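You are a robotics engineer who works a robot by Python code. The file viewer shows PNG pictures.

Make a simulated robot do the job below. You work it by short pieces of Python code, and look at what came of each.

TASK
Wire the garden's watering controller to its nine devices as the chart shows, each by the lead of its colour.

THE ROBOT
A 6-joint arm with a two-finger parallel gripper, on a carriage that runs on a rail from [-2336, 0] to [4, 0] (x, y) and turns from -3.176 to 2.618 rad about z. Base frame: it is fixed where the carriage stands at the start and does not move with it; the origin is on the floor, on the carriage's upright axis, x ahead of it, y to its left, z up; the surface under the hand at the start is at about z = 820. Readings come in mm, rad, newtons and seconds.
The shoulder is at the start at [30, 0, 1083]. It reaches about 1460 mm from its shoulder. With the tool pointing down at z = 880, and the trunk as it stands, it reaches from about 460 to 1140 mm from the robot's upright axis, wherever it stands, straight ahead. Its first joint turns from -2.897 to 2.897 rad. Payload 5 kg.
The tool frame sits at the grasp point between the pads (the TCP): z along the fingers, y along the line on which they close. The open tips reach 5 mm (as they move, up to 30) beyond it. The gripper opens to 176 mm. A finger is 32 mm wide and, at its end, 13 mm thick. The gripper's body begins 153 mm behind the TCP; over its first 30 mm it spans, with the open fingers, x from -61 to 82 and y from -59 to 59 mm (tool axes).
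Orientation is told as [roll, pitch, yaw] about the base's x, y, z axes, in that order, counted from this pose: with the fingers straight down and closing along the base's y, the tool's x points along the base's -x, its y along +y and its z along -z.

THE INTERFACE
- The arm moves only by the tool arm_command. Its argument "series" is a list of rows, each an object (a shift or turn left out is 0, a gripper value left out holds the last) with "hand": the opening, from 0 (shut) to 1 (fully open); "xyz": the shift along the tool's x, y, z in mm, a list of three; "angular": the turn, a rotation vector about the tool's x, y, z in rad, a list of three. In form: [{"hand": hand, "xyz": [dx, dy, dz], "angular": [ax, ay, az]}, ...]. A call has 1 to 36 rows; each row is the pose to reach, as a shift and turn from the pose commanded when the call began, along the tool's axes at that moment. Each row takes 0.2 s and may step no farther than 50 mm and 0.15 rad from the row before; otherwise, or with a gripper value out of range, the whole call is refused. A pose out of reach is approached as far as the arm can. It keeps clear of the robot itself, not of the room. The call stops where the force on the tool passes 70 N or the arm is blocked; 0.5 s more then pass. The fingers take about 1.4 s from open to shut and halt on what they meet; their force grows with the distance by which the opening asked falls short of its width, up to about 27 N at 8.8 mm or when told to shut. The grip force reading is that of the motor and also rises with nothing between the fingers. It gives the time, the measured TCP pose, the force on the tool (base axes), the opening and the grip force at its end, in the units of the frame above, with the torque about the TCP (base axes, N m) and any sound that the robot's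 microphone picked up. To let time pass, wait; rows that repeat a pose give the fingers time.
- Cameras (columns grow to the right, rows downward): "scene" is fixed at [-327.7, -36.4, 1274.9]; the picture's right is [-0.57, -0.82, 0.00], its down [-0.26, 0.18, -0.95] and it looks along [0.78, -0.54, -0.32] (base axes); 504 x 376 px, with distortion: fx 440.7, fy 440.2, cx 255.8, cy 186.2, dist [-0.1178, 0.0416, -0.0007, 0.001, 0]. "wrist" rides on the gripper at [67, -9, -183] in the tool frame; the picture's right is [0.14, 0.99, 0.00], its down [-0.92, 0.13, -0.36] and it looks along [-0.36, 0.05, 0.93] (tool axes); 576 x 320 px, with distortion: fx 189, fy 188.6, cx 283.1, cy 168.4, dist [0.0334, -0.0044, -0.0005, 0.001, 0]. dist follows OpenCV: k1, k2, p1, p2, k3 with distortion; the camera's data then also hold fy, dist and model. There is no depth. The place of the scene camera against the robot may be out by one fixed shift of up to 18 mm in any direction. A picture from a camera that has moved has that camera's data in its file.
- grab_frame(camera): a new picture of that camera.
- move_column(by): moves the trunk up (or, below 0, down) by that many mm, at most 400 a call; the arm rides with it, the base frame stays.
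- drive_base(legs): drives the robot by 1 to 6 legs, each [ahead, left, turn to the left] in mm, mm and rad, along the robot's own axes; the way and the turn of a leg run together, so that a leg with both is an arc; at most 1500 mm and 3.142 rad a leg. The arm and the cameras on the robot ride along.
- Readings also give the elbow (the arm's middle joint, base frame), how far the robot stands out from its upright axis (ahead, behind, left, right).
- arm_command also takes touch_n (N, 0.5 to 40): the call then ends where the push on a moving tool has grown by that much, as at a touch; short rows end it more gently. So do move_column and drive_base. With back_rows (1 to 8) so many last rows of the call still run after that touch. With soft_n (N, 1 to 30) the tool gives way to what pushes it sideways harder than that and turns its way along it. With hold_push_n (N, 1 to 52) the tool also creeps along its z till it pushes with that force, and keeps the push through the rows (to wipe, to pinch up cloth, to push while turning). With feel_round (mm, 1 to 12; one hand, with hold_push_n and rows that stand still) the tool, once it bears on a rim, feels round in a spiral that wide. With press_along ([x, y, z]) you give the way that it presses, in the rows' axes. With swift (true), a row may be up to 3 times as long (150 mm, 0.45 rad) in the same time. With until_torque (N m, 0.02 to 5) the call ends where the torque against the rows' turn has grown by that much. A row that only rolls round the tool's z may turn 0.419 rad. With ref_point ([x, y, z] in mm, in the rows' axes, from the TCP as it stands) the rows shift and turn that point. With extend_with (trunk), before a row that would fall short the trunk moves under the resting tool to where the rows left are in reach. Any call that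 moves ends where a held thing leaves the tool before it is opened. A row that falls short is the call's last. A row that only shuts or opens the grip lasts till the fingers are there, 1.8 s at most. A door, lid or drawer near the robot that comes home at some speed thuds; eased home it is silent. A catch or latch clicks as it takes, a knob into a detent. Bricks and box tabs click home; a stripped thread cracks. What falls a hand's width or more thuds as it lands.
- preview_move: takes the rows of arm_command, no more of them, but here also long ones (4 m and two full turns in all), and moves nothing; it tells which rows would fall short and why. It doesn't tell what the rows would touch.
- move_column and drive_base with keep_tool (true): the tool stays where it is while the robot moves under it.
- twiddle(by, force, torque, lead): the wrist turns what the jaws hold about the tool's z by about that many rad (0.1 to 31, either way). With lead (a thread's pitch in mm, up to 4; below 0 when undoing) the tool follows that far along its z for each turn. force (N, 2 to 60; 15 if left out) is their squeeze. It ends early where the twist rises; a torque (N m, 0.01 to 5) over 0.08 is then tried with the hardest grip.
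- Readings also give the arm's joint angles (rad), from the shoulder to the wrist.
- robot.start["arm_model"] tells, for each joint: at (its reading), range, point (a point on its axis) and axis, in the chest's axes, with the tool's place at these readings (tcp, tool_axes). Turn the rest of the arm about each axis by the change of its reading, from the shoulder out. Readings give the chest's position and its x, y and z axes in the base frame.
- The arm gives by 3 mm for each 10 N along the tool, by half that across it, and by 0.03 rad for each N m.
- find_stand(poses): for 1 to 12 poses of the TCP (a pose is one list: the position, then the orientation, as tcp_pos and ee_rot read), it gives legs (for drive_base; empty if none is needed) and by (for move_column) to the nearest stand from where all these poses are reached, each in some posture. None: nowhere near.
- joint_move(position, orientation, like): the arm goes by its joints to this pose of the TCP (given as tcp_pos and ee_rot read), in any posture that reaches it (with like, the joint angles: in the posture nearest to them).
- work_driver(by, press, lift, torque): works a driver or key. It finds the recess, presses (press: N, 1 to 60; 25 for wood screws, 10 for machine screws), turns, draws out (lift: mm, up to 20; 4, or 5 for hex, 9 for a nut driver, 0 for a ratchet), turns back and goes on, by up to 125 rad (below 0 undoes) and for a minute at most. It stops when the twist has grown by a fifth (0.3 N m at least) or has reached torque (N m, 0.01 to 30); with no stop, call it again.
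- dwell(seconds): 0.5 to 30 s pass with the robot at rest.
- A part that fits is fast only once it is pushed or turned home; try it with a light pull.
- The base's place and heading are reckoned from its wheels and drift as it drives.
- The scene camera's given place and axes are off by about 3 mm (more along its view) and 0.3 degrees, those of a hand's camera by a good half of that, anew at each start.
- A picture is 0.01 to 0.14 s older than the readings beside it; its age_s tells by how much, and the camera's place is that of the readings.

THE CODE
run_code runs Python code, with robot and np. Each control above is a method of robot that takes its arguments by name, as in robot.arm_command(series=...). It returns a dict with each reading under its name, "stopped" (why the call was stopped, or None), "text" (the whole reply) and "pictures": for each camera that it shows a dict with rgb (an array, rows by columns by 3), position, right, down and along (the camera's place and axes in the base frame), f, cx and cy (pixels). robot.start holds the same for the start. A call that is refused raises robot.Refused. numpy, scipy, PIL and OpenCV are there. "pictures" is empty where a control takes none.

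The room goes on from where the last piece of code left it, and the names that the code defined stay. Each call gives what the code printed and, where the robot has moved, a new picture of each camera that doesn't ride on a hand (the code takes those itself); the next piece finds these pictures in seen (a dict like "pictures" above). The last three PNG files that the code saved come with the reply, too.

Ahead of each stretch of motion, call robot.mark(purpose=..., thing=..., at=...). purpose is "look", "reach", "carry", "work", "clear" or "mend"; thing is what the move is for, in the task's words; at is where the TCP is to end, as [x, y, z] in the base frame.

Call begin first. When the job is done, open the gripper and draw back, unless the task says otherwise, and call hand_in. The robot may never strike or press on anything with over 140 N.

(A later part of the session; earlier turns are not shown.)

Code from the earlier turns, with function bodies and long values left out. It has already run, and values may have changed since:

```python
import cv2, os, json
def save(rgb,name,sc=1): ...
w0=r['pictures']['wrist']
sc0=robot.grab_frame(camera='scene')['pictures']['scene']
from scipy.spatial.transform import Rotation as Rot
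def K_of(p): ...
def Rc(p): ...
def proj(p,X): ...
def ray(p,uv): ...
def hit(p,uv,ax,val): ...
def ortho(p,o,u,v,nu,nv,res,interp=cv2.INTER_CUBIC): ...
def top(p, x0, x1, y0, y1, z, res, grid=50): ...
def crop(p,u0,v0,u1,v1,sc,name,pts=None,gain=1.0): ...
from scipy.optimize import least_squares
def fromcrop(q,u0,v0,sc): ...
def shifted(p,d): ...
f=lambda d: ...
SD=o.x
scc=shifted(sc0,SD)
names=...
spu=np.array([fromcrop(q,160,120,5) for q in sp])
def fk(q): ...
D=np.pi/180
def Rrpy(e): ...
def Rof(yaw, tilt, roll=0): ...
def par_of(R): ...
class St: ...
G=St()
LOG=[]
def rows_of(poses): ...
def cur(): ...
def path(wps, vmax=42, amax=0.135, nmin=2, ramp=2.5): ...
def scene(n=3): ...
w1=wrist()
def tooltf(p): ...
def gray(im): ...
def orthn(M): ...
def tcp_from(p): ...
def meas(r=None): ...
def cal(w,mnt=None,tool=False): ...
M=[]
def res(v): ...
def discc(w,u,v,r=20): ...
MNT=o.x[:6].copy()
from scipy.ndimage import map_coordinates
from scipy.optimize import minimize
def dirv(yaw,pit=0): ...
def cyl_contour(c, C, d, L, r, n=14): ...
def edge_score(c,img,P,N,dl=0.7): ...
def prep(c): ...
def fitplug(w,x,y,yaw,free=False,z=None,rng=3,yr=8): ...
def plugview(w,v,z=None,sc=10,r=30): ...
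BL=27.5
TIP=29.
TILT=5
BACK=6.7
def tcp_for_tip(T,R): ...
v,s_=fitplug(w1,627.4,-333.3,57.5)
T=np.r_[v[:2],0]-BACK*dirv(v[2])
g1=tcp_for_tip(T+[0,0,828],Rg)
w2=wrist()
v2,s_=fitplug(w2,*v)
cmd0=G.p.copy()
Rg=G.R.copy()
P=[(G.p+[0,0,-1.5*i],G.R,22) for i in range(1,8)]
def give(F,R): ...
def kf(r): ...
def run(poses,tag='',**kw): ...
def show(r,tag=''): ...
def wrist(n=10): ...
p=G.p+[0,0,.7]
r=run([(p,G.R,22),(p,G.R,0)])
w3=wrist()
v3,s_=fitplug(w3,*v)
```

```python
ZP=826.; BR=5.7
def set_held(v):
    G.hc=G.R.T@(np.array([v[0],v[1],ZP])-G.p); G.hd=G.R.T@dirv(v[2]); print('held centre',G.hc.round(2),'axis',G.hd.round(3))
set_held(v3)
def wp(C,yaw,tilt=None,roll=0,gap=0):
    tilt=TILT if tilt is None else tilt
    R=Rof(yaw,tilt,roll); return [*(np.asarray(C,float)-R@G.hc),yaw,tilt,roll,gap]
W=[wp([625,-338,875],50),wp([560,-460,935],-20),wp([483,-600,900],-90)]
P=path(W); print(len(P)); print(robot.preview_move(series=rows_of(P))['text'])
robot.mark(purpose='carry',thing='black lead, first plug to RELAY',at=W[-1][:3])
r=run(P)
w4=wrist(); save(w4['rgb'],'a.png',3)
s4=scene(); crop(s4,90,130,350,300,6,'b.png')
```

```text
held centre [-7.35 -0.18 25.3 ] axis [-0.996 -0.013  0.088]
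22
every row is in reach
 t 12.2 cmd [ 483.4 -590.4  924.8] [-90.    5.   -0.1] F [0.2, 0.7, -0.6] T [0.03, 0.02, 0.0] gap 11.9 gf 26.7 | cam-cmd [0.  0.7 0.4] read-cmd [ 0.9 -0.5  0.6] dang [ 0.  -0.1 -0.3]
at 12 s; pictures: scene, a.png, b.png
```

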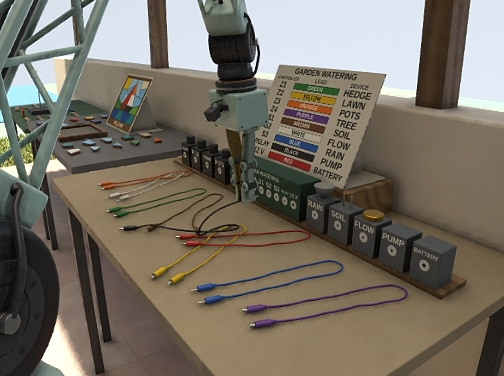

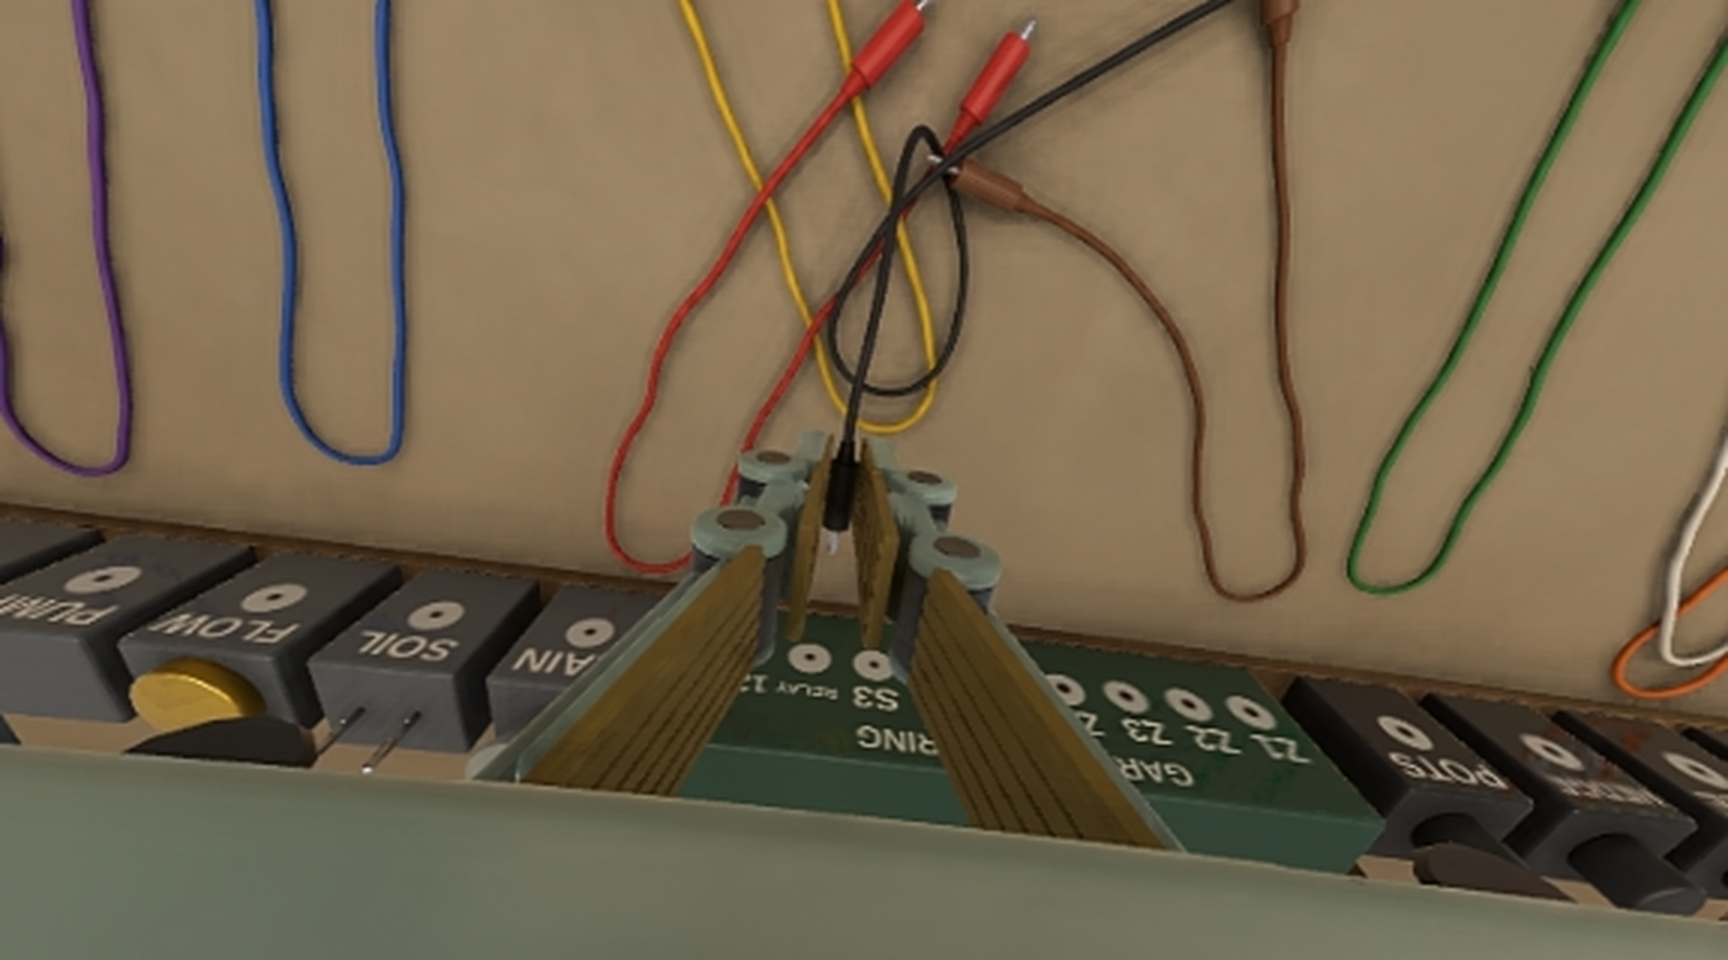

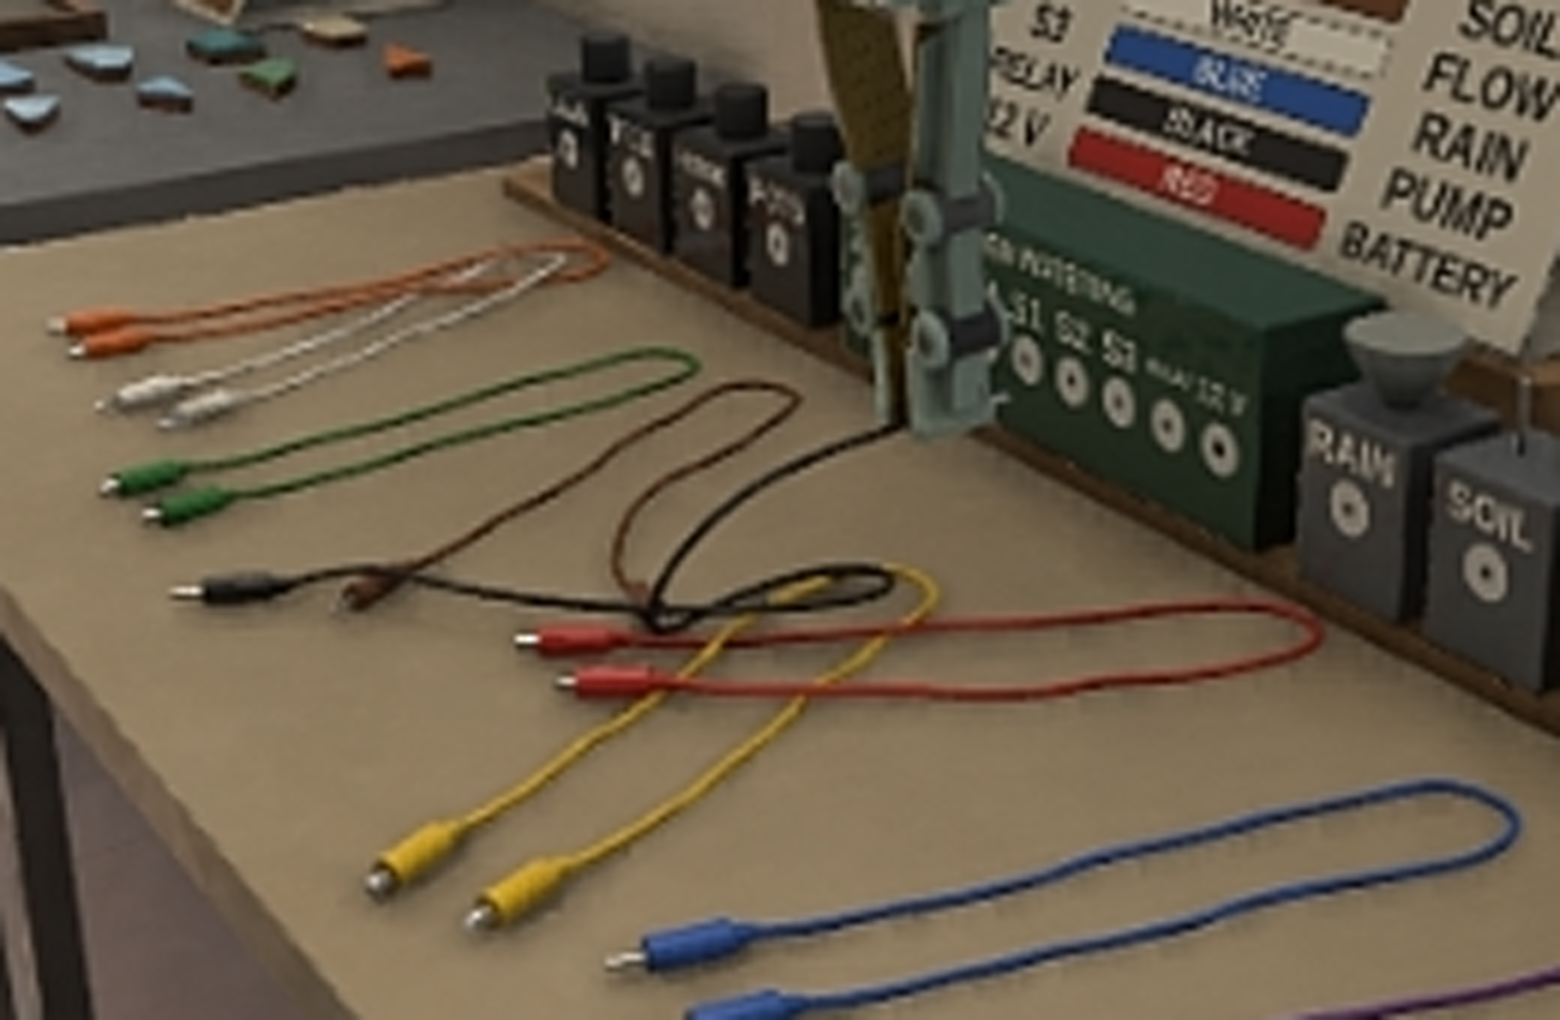

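```python
def ring_pts(C,R,n=36):
    a=np.arange(n)*2*np.pi/n; N=np.stack([np.cos(a),0*a,np.sin(a)],1); return C+R*N,N
def ring_score(c,img,C,R,mask=None,dl=.7):
    P,N=ring_pts(C,R); a=proj(c,P)
    t=np.roll(a,-1,0)-np.roll(a,1,0); n=np.stack([t[:,1],-t[:,0]],1); n/=np.linalg.norm(n,axis=1,keepdims=True)+1e-9
    n*=np.sign(((a-a.mean(0))*n).sum(1))[:,None]
    s=lambda q:map_coordinates(img[0],[q[:,1],q[:,0]],order=3,prefilter=False,mode='nearest')
    e=s(a-n*dl)-s(a+n*dl)
    if mask is not None: e=e[mask]
    return np.sqrt(np.clip(e,0,None)+1).mean()
def fitring(c,x,y,z,R=None,rng=4,img=None):
    img=img or prep(c)
    f=lambda v:-ring_score(c,img,np.array([v[0],y,v[1]]),R or v[2])
    g=min([(x+i,z+j,R or 11.5) for i in np.arange(-rng,rng+.1,1) for j in np.arange(-2*rng,2*rng+.1,2)],key=f); n=2 if R else 3
    o=minimize(f,g[:n],method='Nelder-Mead',options=dict(initial_simplex=np.vstack([g[:n],np.array(g[:n])+np.diag([.6,1,.4][:n])]),xatol=.01,fatol=1e-5))
    return o.x,-o.fun
c4=cal(w4); im4=prep(c4)
px={'PUMP':(103,579),'FLOW':(273,596),'SOIL':(436,614),'RAIN':(590,631),'RELAY':(810,657),'Z3':(1125,695),'Z2':(1187,703),'Z1':(1250,712),'POTS':(1404,732),'HEDGE':(1546,751)}
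OBS=[]
for k,q in px.items():
    X=hit(c4,fromcrop(q,0,0,3),1,-710)[0]; v,s_=fitring(c4,X[0],-710,X[2],img=im4,rng=2); print(k,X.round(1),v.round(2),round(s_,2))
    OBS.append((w4,k,proj(c4,[v[0],-710,v[1]])[0]))
ims=prep(scc); SOBS={}
for k,q in zip(names,spu):
    X=hit(scc,q,1,-710)[0]; v,s_=fitring(scc,X[0],-710,X[2],img=ims,rng=2); print('scene',k,v.round(2),round(s_,2)); SOBS[k]=proj(scc,[v[0],-710,v[1]])[0]
save(np.clip(ortho(c4,[1050,-710,930],[-1,0,0],[0,0,-1],980,110,0.55)*1.4,0,255),'a.png')
crop(w4,250,0,360,150,8,'b.png',gain=1.3)
```

```text
PUMP [ 142.2 -710.   866.8] [142.14 866.57  10.96] 5.29
FLOW [ 216.2 -710.   866.4] [217.44 867.15  11.04] 5.28
SOIL [ 292.2 -710.   867.2] [292.64 867.74  11.04] 5.33
RAIN [ 367.6 -710.   867.7] [367.78 868.38  11.05] 5.35
RELAY [ 481.1 -710.   869. ] [480.76 869.28  11.05] 5.97
Z3 [ 650.7 -710.   869.8] [650.52 870.58  10.98] 5.66
Z2 [ 684.4 -710.   870.1] [684.44 870.79  11.08] 5.68
Z1 [ 718.2 -710.   871. ] [718.24 870.88  11.18] 5.8
POTS [ 801.6 -710.   871.7] [801.81 871.69  10.87] 6.35
HEDGE [ 878.1 -710.   872.7] [881.37 872.21  10.69] 5.64
scene LAWN [1033.08  875.3    10.6 ] 6.23
scene TREE [953.82 875.61  10.41] 5.85
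scene HEDGE [875.1  875.38  10.48] 5.82
scene POTS [797.   875.04  10.55] 6.12
scene Z1 [714.22 874.58  10.84] 6.13
scene Z2 [680.76 874.52  10.81] 6.03
scene Z3 [647.42 874.71  10.91] 6.28
scene Z4 [613.66 874.18  11.06] 6.17
scene S1 [580.   874.48  11.13] 6.17
scene S2 [546.69 874.02  10.81] 5.99
scene S3 [513.12 874.4   10.78] 6.37
scene RELAY [479.4  874.11  10.73] 6.06
scene 12V [445.92 873.81  10.92] 6.07
scene RAIN [367.69 873.97  10.79] 5.83
scene SOIL [293.89 873.6   10.82] 5.68
scene FLOW [219.18 873.44  10.86] 5.3
scene PUMP [145.03 873.26  11.04] 5.41
scene BATTERY [ 70.51 872.97  10.95] 5.42
at 12 s; pictures: a.png, b.png
```

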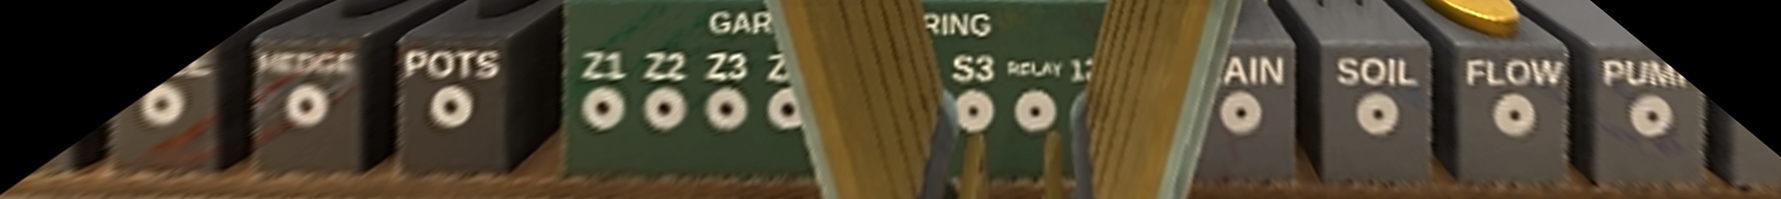

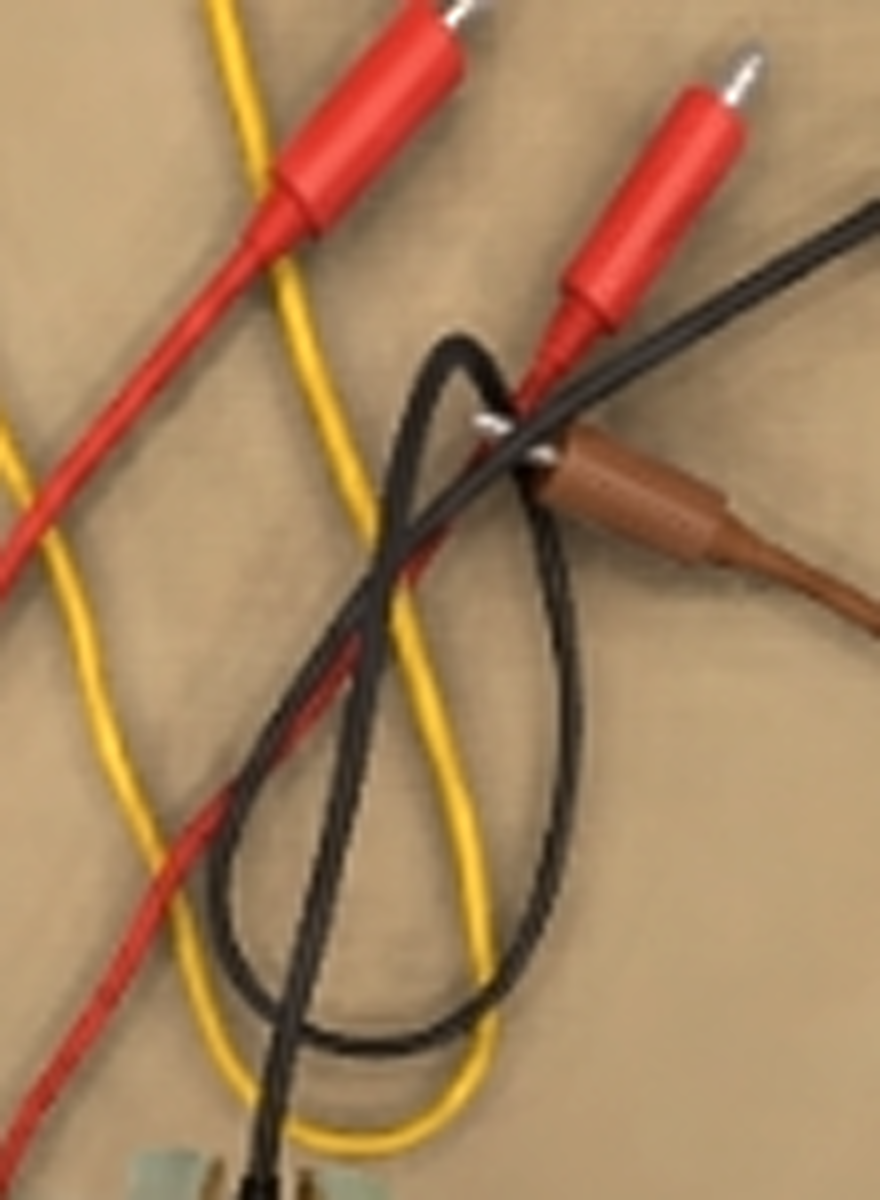

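```python
W=[wp([481,-640,878],-90),wp([480.8,-672,869.3],-90)]
robot.mark(purpose='carry',thing='black lead, first plug to RELAY',at=W[-1][:3])
r=run(path(W,vmax=25))
w5=wrist(); save(w5['rgb'],'a.png',3)
c5=cal(w5); im5=prep(c5)
SOCK={k:np.array([x,-710,869.]) for k,x in zip(names,[1040,960,881.4,801.8,718.2,684.4,650.5,616.6,582.6,548.7,514.7,480.8,446.8,367.8,292.6,217.4,142.1,67])}
crop(w5,245,135,315,215,12,'b.png',pts=proj(c5,[SOCK['RELAY']]),gain=1.4)
s5=scene(); crop(s5,230,160,320,230,12,'c.png',gain=1.4)
for k in names:
    u=proj(c5,SOCK[k])[0]
    if 8<u[0]<568:
        v,s_=fitring(c5,SOCK[k][0],-710,869,img=im5,rng=3); print(k,u.round(),v.round(2),round(s_,2))
```

```text
t 13.8 cmd [ 481.3 -662.2  893.7] [-90.   5.   0.] F [0.1, -0.1, -0.2] T [0.0, -0.02, 0.03] gap 11.9 gf 26.6 | cam-cmd [ 1.7  1.5 -0.4] read-cmd [ 0.5  0.3 -0.8] dang [0.1 0.1 0.1]
POTS [520. 222.] [795.54 876.05  10.45] 5.68
Z1 [457. 214.] [713.69 874.79  10.84] 5.43
Z2 [431. 211.] [680.58 874.9   10.78] 5.51
Z3 [406. 208.] [647.37 874.28  10.86] 5.88
Z4 [380. 204.] [614.   874.14  10.9 ] 5.76
S1 [354. 201.] [580.64 873.61  10.92] 5.92
S2 [328. 198.] [546.62 872.93  11.79] 3.08
S3 [302. 195.] [511.84 872.46  12.37] 1.56
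RELAY [275. 192.] [480.8  873.01  10.63] 4.41
12V [249. 188.] [443.45 876.16  11.53] 2.03
RAIN [184. 181.] [368.59 871.91  10.95] 5.21
SOIL [118. 173.] [294.01 871.2   10.94] 5.22
FLOW [ 47. 164.] [219.18 870.56  10.88] 5.07
at 14 s; pictures: scene, a.png, b.png, c.png
```

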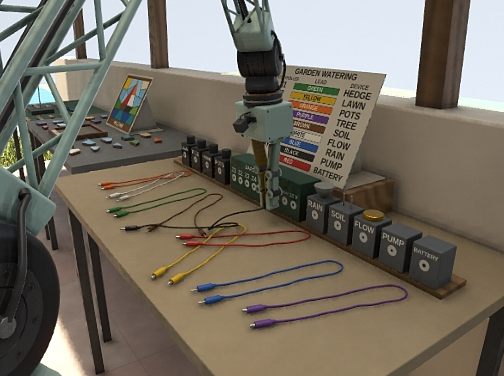

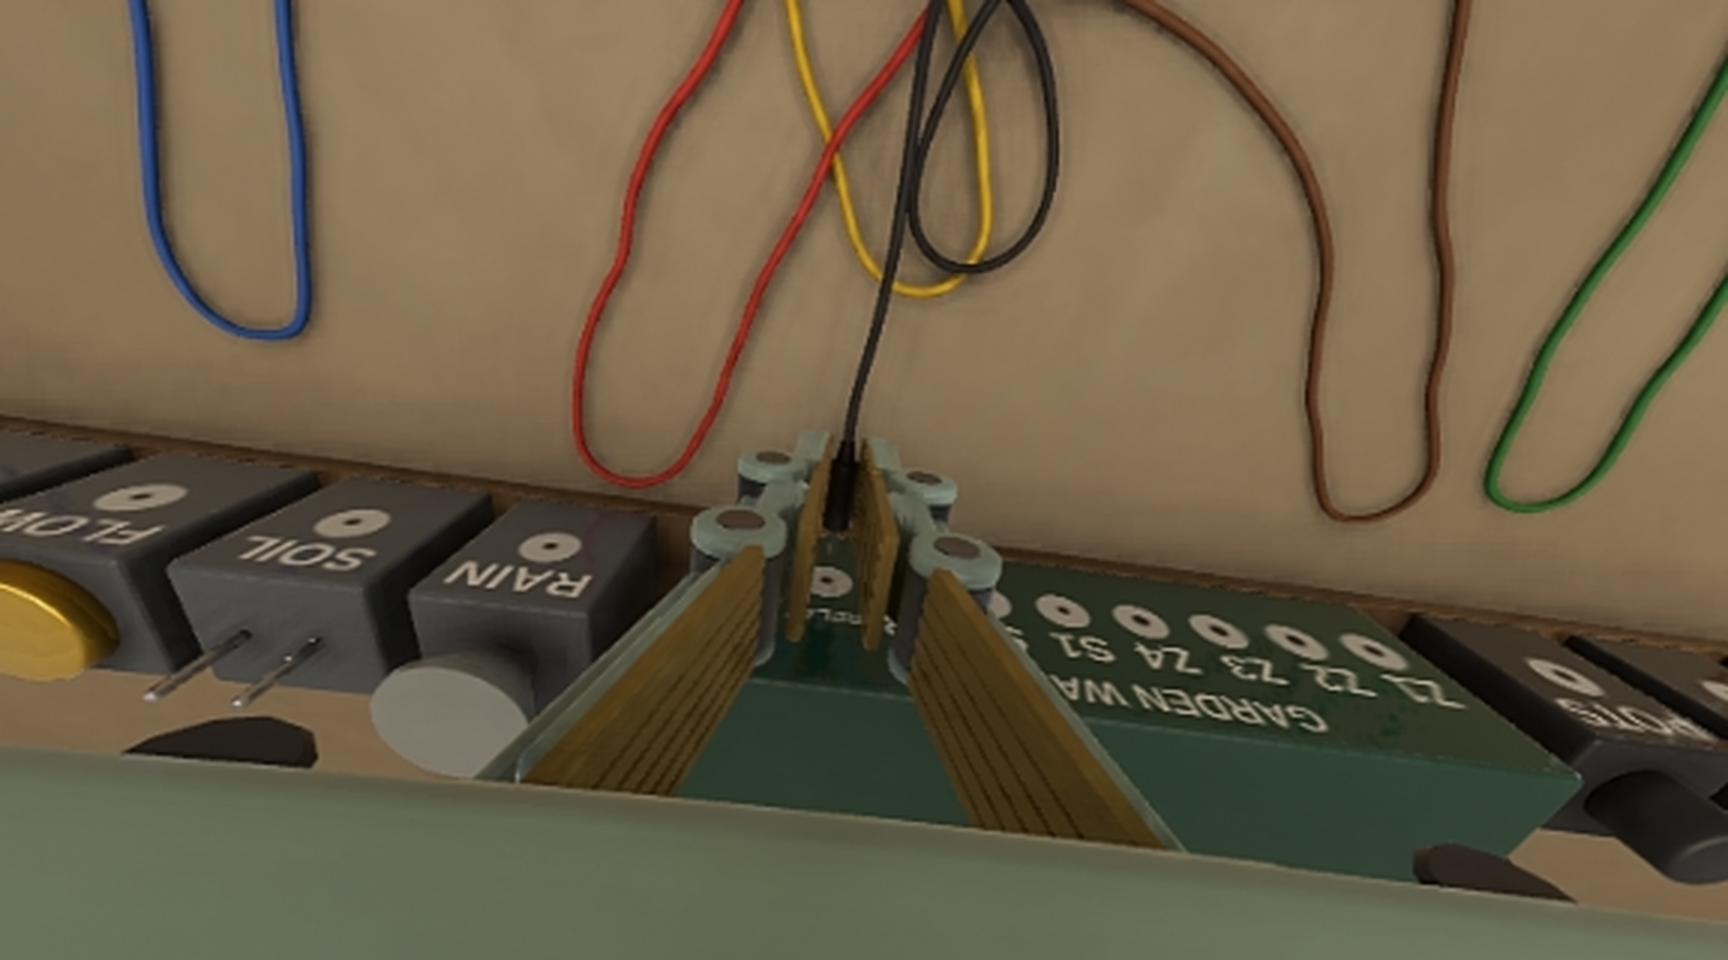

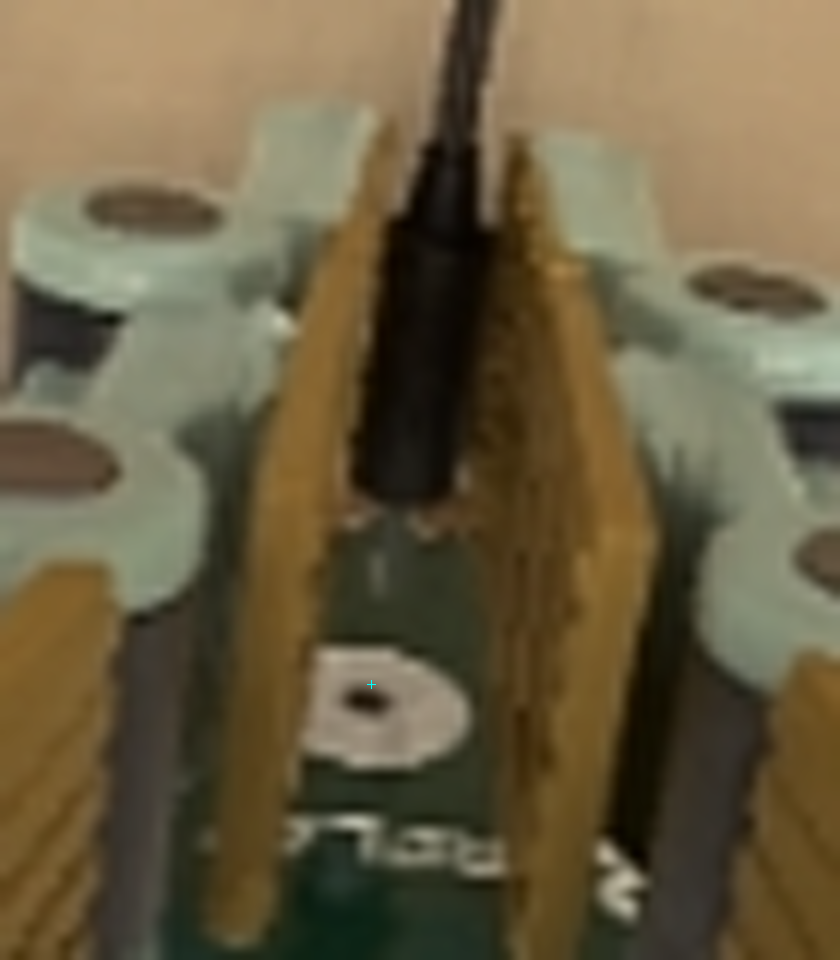

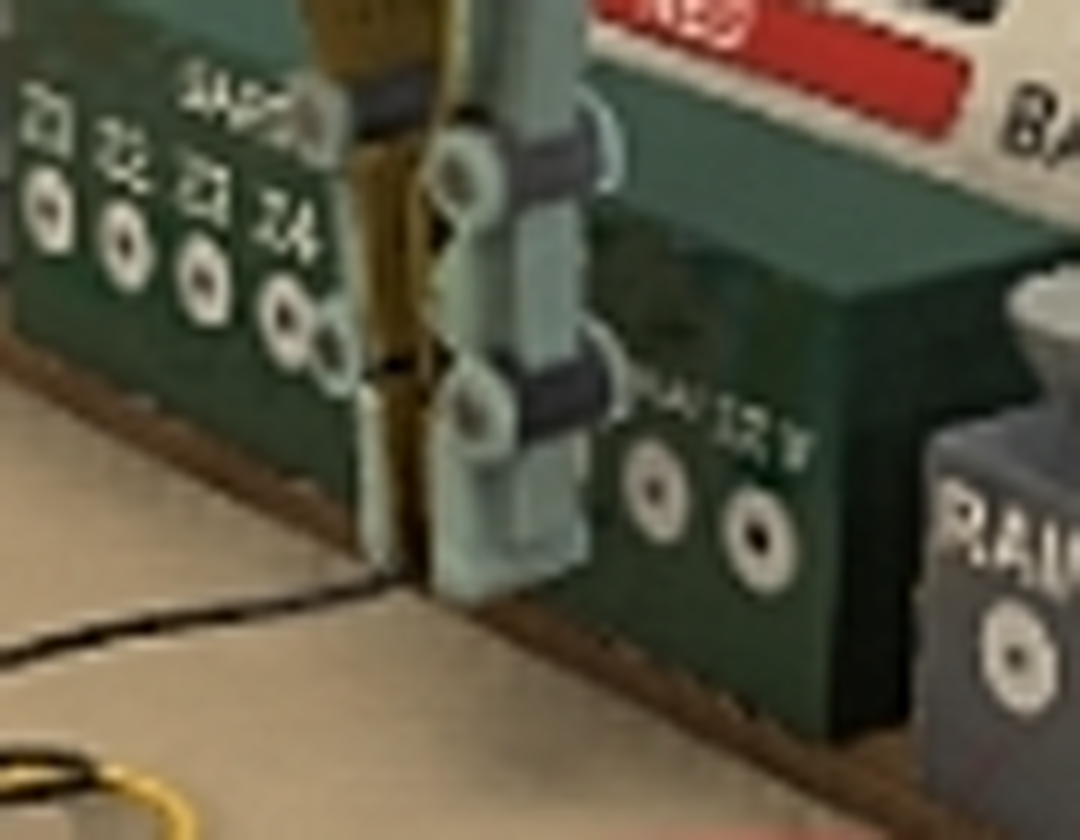

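```python
def add_obs(w,keys,rng=2):
    c=cal(w); im=prep(c)
    for k in keys:
        X=SOCK[k]; v,s_=fitring(c,X[0],X[1],X[2],img=im,rng=rng)
        ok=s_>4.3 and abs(v[2]-11)<0.7
        print(k,(np.array([v[0]-X[0],v[1]-X[2],v[2]])).round(2),round(s_,1),ok,end=' | ')
        if ok: OBS.append((w,k,proj(c,[v[0],X[1],v[1]])[0]))
    print()
add_obs(w5,['POTS','Z1','Z2','Z3','Z4','S1','RAIN','SOIL','FLOW'],3)
OBS.append((w5,'RELAY',fromcrop((367,700),245,135,12)))
res0=res
def BA(verbose=True):
    global MNT,scc,SD,ROWYAW
    views=[]
    for w,_,_ in OBS:
        if not any(w is u for u in views): views.append(w)
    nv=len(views); vi=[[i for i,u in enumerate(views) if u is w][0] for w,_,_ in OBS]
    def unpack(v):
        xs=v[11:29]; y0,sl,z0=v[29:32]
        S={k:np.array([x,y0+sl*(x-500)/1000,z0]) for k,x in zip(names,xs)}
        return S,v[32:38],v[38:].reshape(nv,6)
    def f(v):
        S,sd,dv=unpack(v); o=list(res0(v[:11])*0.6)
        cs=[shifted(cal(w,v[:6]),d) for w,d in zip(views,dv)]
        for (w,k,u),i in zip(OBS,vi): o+=list((proj(cs[i],S[k])[0]-u)/0.2)
        c=shifted(sc0,sd)
        o+=list(((proj(c,[S[k] for k in names])-np.array([SOBS[k] for k in names]))/0.2).ravel())
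        xs=v[15:24]; o+=list(np.diff(xs,2)/0.05)
        return np.r_[o,sd[:3]/12,sd[3:]/0.005,(dv[:,:3]/0.4).ravel(),(dv[:,3:]/0.001).ravel()]
    v0=np.r_[MNT,822.4,15.2,3.9,27.7,15.7,[SOCK[k][0] for k in names],SOCK['RELAY'][1],0,SOCK['RELAY'][2],SD,np.zeros(nv*6)]
    o=least_squares(f,v0,loss='soft_l1',f_scale=2,x_scale='jac'); S,sd,dv=unpack(o.x)
    sg=np.sqrt(np.diag(np.linalg.inv(o.jac.T@o.jac)))
    print('mount',o.x[:11].round(4)); print('row',o.x[29:32].round(2),'+-',sg[29:32].round(2),'scene',sd.round(4),'rms',np.sqrt((o.fun**2).mean()).round(2))
    print(dict(zip(names,o.x[11:29].round(1).tolist()))); print(dv[-6:].round(4))
    MNT=o.x[:6].copy(); SOCK.update(S); SD=sd.copy(); scc=shifted(sc0,SD); ROWYAW=np.arctan(o.x[30]/1000)/D
    return dv
dv=BA()
def fit_held(w,free_pitch=False):
    c=cal(w,tool=True); img=prep(c); n=np.array([np.sin(TILT*D),0,np.cos(TILT*D)])
    ex=np.array([-np.cos(TILT*D),0,np.sin(TILT*D)])
    def cd(v): 
        d=ex+v[2]*D*np.array([0,1,0]); return G.hc+ex*v[0]+[0,v[1],0],d/np.linalg.norm(d)
    f=lambda v:-np.sqrt(edge_score(c,img,*cyl_contour(c,*cd(v),BL,BR))).mean()
    g=min([(a,b,0) for a in np.arange(-3,3.1,1) for b in(-.7,0,.7)],key=f)
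    o=minimize(f,g,method='Nelder-Mead',options=dict(initial_simplex=np.vstack([g,np.array(g)+np.diag([.5,.3,1])]),xatol=.02))
    return o.x,cd(o.x),-o.fun
for w in(w3,w4,w5): print(fit_held(w))
```

```text
POTS [-6.26  7.05 10.45] 5.7 True | Z1 [-4.51  5.79 10.84] 5.4 True | Z2 [-3.82  5.9  10.78] 5.5 True | Z3 [-3.13  5.28 10.86] 5.9 True | Z4 [-2.6   5.14 10.9 ] 5.8 True | S1 [-1.96  4.61 10.92] 5.9 True | RAIN [ 0.79  2.91 10.95] 5.2 True | SOIL [ 1.41  2.2  10.94] 5.2 True | FLOW [ 1.78  1.56 10.88] 5.1 True | 
mount [ 1.43780e+00  1.14040e+00 -1.35270e+00 -4.70000e-03  3.60000e-03
 -1.50000e-03  8.23134e+02  1.56290e+01  3.35980e+00  2.77232e+01
  1.58147e+01]
row [-712.7    -5.41  868.07] +- [1.44 1.53 2.81] scene [-8.82850e+00 -1.43684e+01 -1.30818e+01  5.00000e-04 -1.00000e-03
 -2.00000e-03] rms 0.45
{'LAWN': 1053.6, 'TREE': 971.2, 'HEDGE': 889.7, 'POTS': 808.0, 'Z1': 722.0, 'Z2': 687.5, 'Z3': 653.0, 'Z4': 618.5, 'S1': 584.0, 'S2': 549.5, 'S3': 515.0, 'RELAY': 480.5, '12V': 446.0, 'RAIN': 366.4, 'SOIL': 290.8, 'FLOW': 215.3, 'PUMP': 140.2, 'BATTERY': 64.7}
[[-7.890e-02 -1.790e-01  5.586e-01 -9.000e-04  6.000e-04 -2.000e-04]
 [ 8.820e-02  1.939e-01 -5.359e-01  6.000e-04 -0.000e+00  2.000e-04]]
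(array([-0.27276882, -0.03015754, -0.83576022]), (array([-7.08076723, -0.21296991, 25.27301137]), array([-0.99608873, -0.01458522,  0.08714647])), np.float64(3.50330455580536))
(array([ 0.04181979, -0.04069524, -0.80172131]), (array([-7.39415873, -0.22350761, 25.30042958]), array([-0.99609719, -0.01399131,  0.08714721])), np.float64(4.3902353304545265))
(array([ 0.13252081,  0.05132428, -0.98339476]), (array([-7.48451461, -0.13148809, 25.30833469]), array([-0.996048  , -0.01716095,  0.08714291])), np.float64(3.8458994093204484))
at 14 s; pictures: none, as the robot has not moved
```

```python
def match(wa,wb,x,y,z=822,hs=22,rg=6,res_=.25):
    ca,cb=cal(wa),cal(wb)
    a=gray(ortho(ca,[x+hs,y-hs,z],[-1,0,0],[0,1,0],2*hs,2*hs,res_))
    b=gray(ortho(cb,[x+hs+rg,y-hs-rg,z],[-1,0,0],[0,1,0],2*(hs+rg),2*(hs+rg),res_))
    c=cv2.matchTemplate(b,a,cv2.TM_CCOEFF_NORMED); j,i=np.unravel_index(c.argmax(),c.shape)
    d=np.array([-(i*res_-rg),j*res_-rg]); print((x,y),d,round(float(c.max()),2))
    return (wa,wb,proj(ca,[x,y,z])[0],proj(cb,[x+d[0],y+d[1],z])[0])
TM=[match(w5,w4,*q) for q in((238,-645),(390,-690),(728,-660),(800,-645),(470,-555))]
TM+=[match(w0,w4,*q) for q in((390,-690),(728,-660),(800,-645),(238,-645))]
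# plugs seen by the scene camera and the hand camera at the start
def fitplug_c(c,x,y,yaw,rng=3):
    img=prep(c)
    f=lambda v:-np.sqrt(edge_score(c,img,*cyl_contour(c,np.array([v[0],v[1],ZP]),dirv(yaw),BL,BR))).mean()
    g=min([(x+i,y+j) for i in np.arange(-rng,rng+.1,1) for j in np.arange(-rng,rng+.1,1)],key=f)
    o=minimize(f,g,method='Nelder-Mead',options=dict(initial_simplex=np.vstack([g,np.array(g)+np.eye(2)*.7]),xatol=.02)); return o.x,-o.fun
PM=[]
for k,w,g in(('k2',w1,(627.4,-333,57.5)),('n1',w1,(616,-405,118.5)),('n2',w1,(578,-426,118.5)),('y1',w1,(403,-329,118)),('y2',w1,(364,-348,115)),('w1',w1,(895,-403,101)),('w2',w1,(857,-417,108)),('o1',w1,(1020,-414,84)),('o2',w1,(979,-413,88)),('r1',w4,(531,-453,57)),('r2',w4,(482,-445,48))):
    v,s_=fitplug(w,*g); u,s2=fitplug_c(scc,v[0],v[1],v[2],5); print(k,v.round(1),round(s_,1),(u-v[:2]).round(1),round(s2,1))
    PM.append((w,proj(cal(w),[v[0],v[1],ZP])[0],proj(scc,[u[0],u[1],ZP])[0]))
c=shifted(s5,[0,0,0]); c=dict(scc); c['rgb']=s5['rgb']
tp=[w5['tcp']+w5['R']@q for q in([16,-19,29],[-16,-19,29],[16,-6,29],[16,6,29],[16,19,29])]
crop(c,250,185,300,220,24,'a.png',pts=proj(c,tp+[SOCK['RELAY'],SOCK['12V']]),gain=1.4)
```

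```text
(238, -645) [1.5 2.5] 0.9
(390, -690) [-0.25  2.75] 0.52
(728, -660) [-1.25  2.25] 0.88
(800, -645) [0.25 2.5 ] 0.89
(470, -555) [-0.    1.25] 0.6
(390, -690) [-0.25  3.  ] 0.43
(728, -660) [0.5  2.25] 0.86
(800, -645) [0.25 2.  ] 0.75
(238, -645) [2.75 3.25] 0.87
k2 [ 627.4 -333.4   57.6] 4.4 [-8.   1.2] 4.7
n1 [ 615.9 -405.2  118.5] 3.2 [-8.9  1.4] 4.1
n2 [ 577.7 -426.2  118.4] 3.0 [-6. -5.] 3.4
y1 [ 403.  -329.5  117.8] 4.2 [-6.6 -5.1] 4.3
y2 [ 363.  -347.8  110.8] 4.2 [-7.5 -4.8] 4.1
w1 [ 894.5 -400.3  104.5] 4.2 [-1.3 -0.7] 3.8
w2 [ 856.7 -418.7  112.3] 4.0 [ 1.2 -0.3] 3.8
o1 [1017.5 -413.1   82.8] 3.7 [-4.2  1. ] 4.3
o2 [ 976.3 -411.4   90.2] 3.8 [-0.7 -0.3] 4.2
r1 [ 531.4 -453.8   55.9] 3.0 [-10.6   3.4] 4.6
r2 [ 478.6 -444.    50.6] 4.3 [-5.6  0.7] 4.3
at 14 s; pictures: a.png
```

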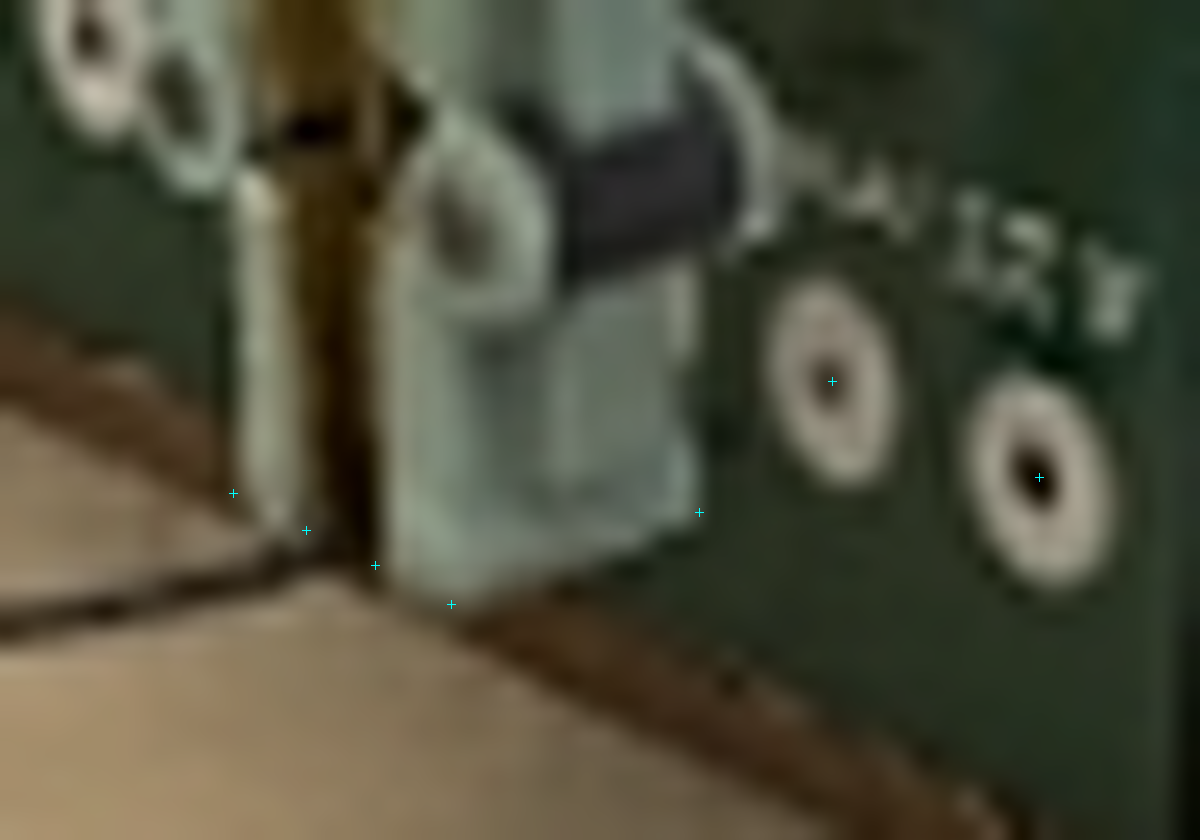

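```python
PMg=[PM[i] for i in(0,1,3,4,5,6,7,8,10)]
FT=[(w5,np.array([[16,-19,29],[-16,-19,29]]),np.array([fromcrop((450,606),250,185,24),fromcrop((702,520),250,185,24)]))]
def BA(verbose=True):
    global MNT,scc,SD,ROWYAW
    views=[w0,w1]
    for w,_,_ in OBS:
        if not any(w is u for u in views): views.append(w)
    nv=len(views); ix=lambda w:[i for i,u in enumerate(views) if u is w][0]
    vi=np.array([ix(w) for w,_,_ in OBS]); ki=np.array([names.index(k) for _,k,_ in OBS]); U=np.array([u for _,_,u in OBS]); SU=np.array([SOBS[k] for k in names])
    def unpack(v):
        xs=v[11:29]; y0,sl,z0=v[29:32]
        return np.c_[xs,y0+sl*(xs-500)/1000,z0+0*xs],v[32:38],v[38:].reshape(nv,6)
    def f(v):
        S,sd,dv=unpack(v); r0=res0(v[:11]); o=list(r0[:24]*.6)+list(r0[36:])
        cs=[shifted(cal(w,v[:6]),d) for w,d in zip(views,dv)]
        for i in set(vi): o+=list(((proj(cs[i],S[ki[vi==i]])-U[vi==i])/0.2).ravel())
        c=shifted(sc0,sd)
        o+=list(((proj(c,S)-SU)/0.2).ravel())
        for a,b in M: o+=list((proj(cs[0],hit(cs[1],a,2,823.5))[0]-b)/0.4)
        for wa,wb,a,b in TM: o+=list((proj(cs[ix(wb)],hit(cs[ix(wa)],a,2,822))[0]-b)/0.35)
        for w,a,b in PMg: o+=list((proj(c,hit(cs[ix(w)],a,2,ZP))[0]-b)/0.6)
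        for w,X,u in FT: o+=list(((proj(c,w['tcp']+dv[ix(w),:3]+X@w['R'].T)-u)/0.4).ravel())
        xs=v[15:24]; o+=list(np.diff(xs,2)/0.05)
        return np.r_[o,sd[:3]/12,sd[3:]/0.005,(dv[:,:3]/0.7).ravel(),(dv[:,3:]/0.0015).ravel()]
    v0=np.r_[MNT,822.4,15.2,3.9,27.7,15.7,[SOCK[k][0] for k in names],SOCK['RELAY'][1],0,SOCK['RELAY'][2],SD,np.zeros(nv*6)]
    o=least_squares(f,v0,loss='soft_l1',f_scale=2,x_scale='jac'); S,sd,dv=unpack(o.x)
    sg=np.sqrt(np.diag(np.linalg.inv(o.jac.T@o.jac)))
    print('mount',o.x[:11].round(4)); print('row',o.x[29:32].round(2),'+-',sg[29:32].round(2),'scene',sd.round(4),'rms',np.sqrt((o.fun**2).mean()).round(2))
    print(dict(zip(names,o.x[11:29].round(1).tolist()))); print(dv[-6:].round(4))
    MNT=o.x[:6].copy(); SOCK.update(dict(zip(names,S))); SD=sd.copy(); scc=shifted(sc0,SD); ROWYAW=np.arctan(o.x[30]/1000)/D
    return dv
np.set_printoptions(suppress=True,linewidth=180)
dv=BA()
print(fit_held(w5))
```

```text
mount [  1.4237   1.7096  -1.4238  -0.0029   0.0022  -0.0008 825.      16.7376   2.9609  26.7347  15.7508]
row [-712.38   -4.04  869.84] +- [0.78 1.56 0.64] scene [-7.2367 -3.4557 -2.8744  0.0021  0.0045 -0.0099] rms 0.63
{'LAWN': 1046.8, 'TREE': 966.0, 'HEDGE': 885.9, 'POTS': 805.5, 'Z1': 720.4, 'Z2': 686.2, 'Z3': 651.9, 'Z4': 617.7, 'S1': 583.4, 'S2': 549.1, 'S3': 514.9, 'RELAY': 480.6, '12V': 446.4, 'RAIN': 366.7, 'SOIL': 291.1, 'FLOW': 215.5, 'PUMP': 140.1, 'BATTERY': 64.1}
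[[-0.3869  0.5203 -0.0688  0.0011  0.0005 -0.0002]
 [-0.0845 -0.4372  0.0673 -0.0005 -0.0002  0.001 ]
 [ 0.4611 -0.2887  0.9432 -0.0015  0.002  -0.0006]
 [ 0.0429  0.2269  0.2417  0.001   0.0006  0.0007]]
(array([ 0.5231854 ,  0.20278247, -1.02812907]), (array([-7.87369261,  0.0199701 , 25.34238336]), array([-0.99603435, -0.01794135,  0.08714171])), np.float64(3.849641176913497))
at 14 s; pictures: none, as the robot has not moved
```

```python
x,(hc,hd),s_=fit_held(w5); G.hc=hc
def plugC(): return G.p+G.R@G.hc
print(plugC(),SOCK['RELAY'])
robot.mark(purpose='work',thing='black lead, first plug into RELAY',at=list(G.p+[0,-26,0]))
d=SOCK['RELAY']-plugC(); d[1]=0; d[2]-=.2; print(d)
P=[(G.p+d*min(1,i/2)+[0,-3*i,0],G.R,0) for i in range(1,11)]
G.p0=G.p.copy()
r=run(P,touch_n=10)
print(plugC(), 'front to face',plugC()[1]-BL/2-SOCK['RELAY'][1])
w6=wrist(); crop(w6,245,135,315,215,12,'b.png',gain=1.4)
s6=scene(); crop(s6,250,185,300,220,20,'c.png',gain=1.4)
```

```text
[ 481.35020301 -672.25165161  869.09307045] [ 480.61140052 -712.29963734  869.84152305]
[-0.73880249  0.          0.54845261]
 t 15.6 cmd [ 481.2 -674.9  894.4] [-89.7   5.1   0.1] F [2.8, 0.0, 2.5] T [-0.02, 0.0, 0.1] gap 11.9 gf 26.8 | cam-cmd [ 0.1 -0.6  0.5] read-cmd [0.7 0.7 1. ] dang [0. 0. 0.]
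   >> stopped in row 7: the force on the tool changed by as much as was asked; the commanded pose now lies on the row's line, as far along as the tool got
[ 481.3404099  -684.97423591  869.84949342] front to face 13.57540142846824
at 16 s; pictures: scene, b.png, c.png
```

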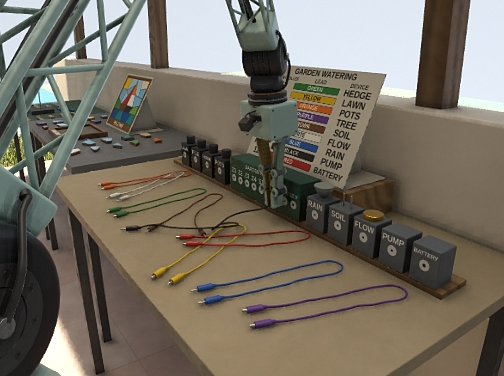

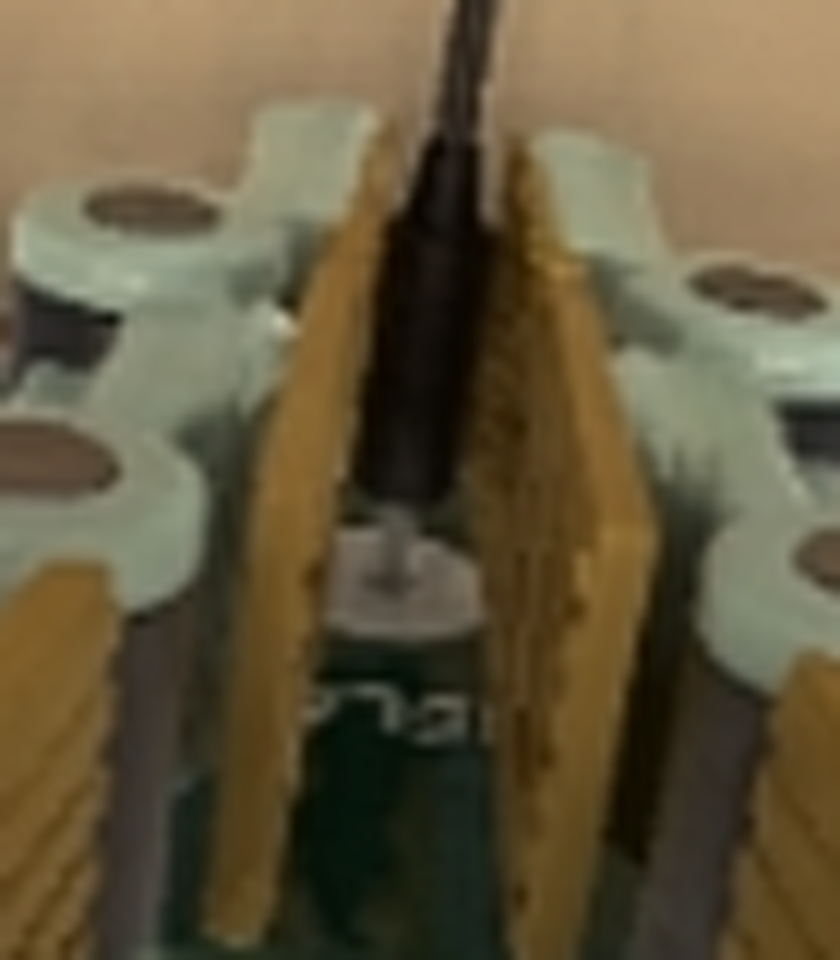

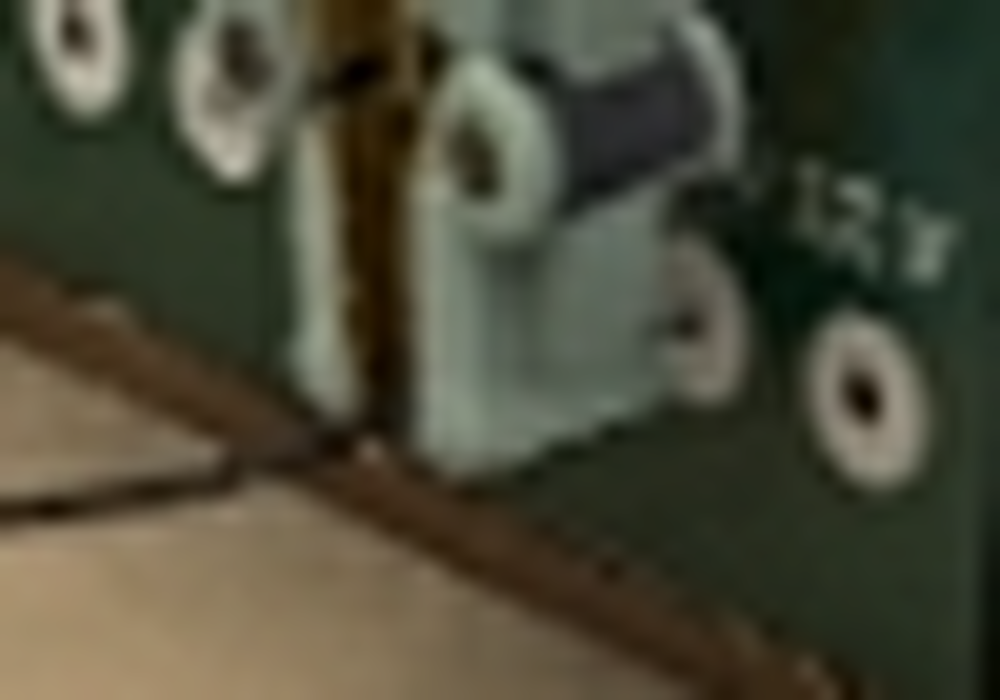

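```python
d=np.array([0.4,0,0.6])
P=[(G.p+d+[0,-1.5*i,0],G.R,0) for i in range(1,13)]
r=run(P,touch_n=20)
print(plugC(), 'front to face',plugC()[1]-BL/2-SOCK['RELAY'][1])
w6=wrist(); crop(w6,245,135,315,215,12,'b.png',gain=1.4)
s6=scene(); crop(s6,250,185,300,220,20,'c.png',gain=1.4)
print(fit_held(w6))
```

```text
t 18.4 cmd [ 481.4 -692.   895.1] [-89.7   5.1   0.1] F [4.1, 19.2, 1.4] T [0.42, -0.12, 0.07] gap 11.9 gf 26.4 | cam-cmd [-0.   5.8  0.7] read-cmd [0.3 4.7 1. ] dang [ 0.1 -1.1 -0. ]
   >> heard: snap
[ 481.56501262 -702.12714798  870.53090459] front to face -3.577510642604352
(array([-0.4660106 , -0.03349623, -0.93629516]), (array([-7.40945532, -0.01352613, 25.30176786]), array([-0.99606171, -0.01633925,  0.08714411])), np.float64(3.672414234447991))
at 18 s; pictures: scene, b.png, c.png
```

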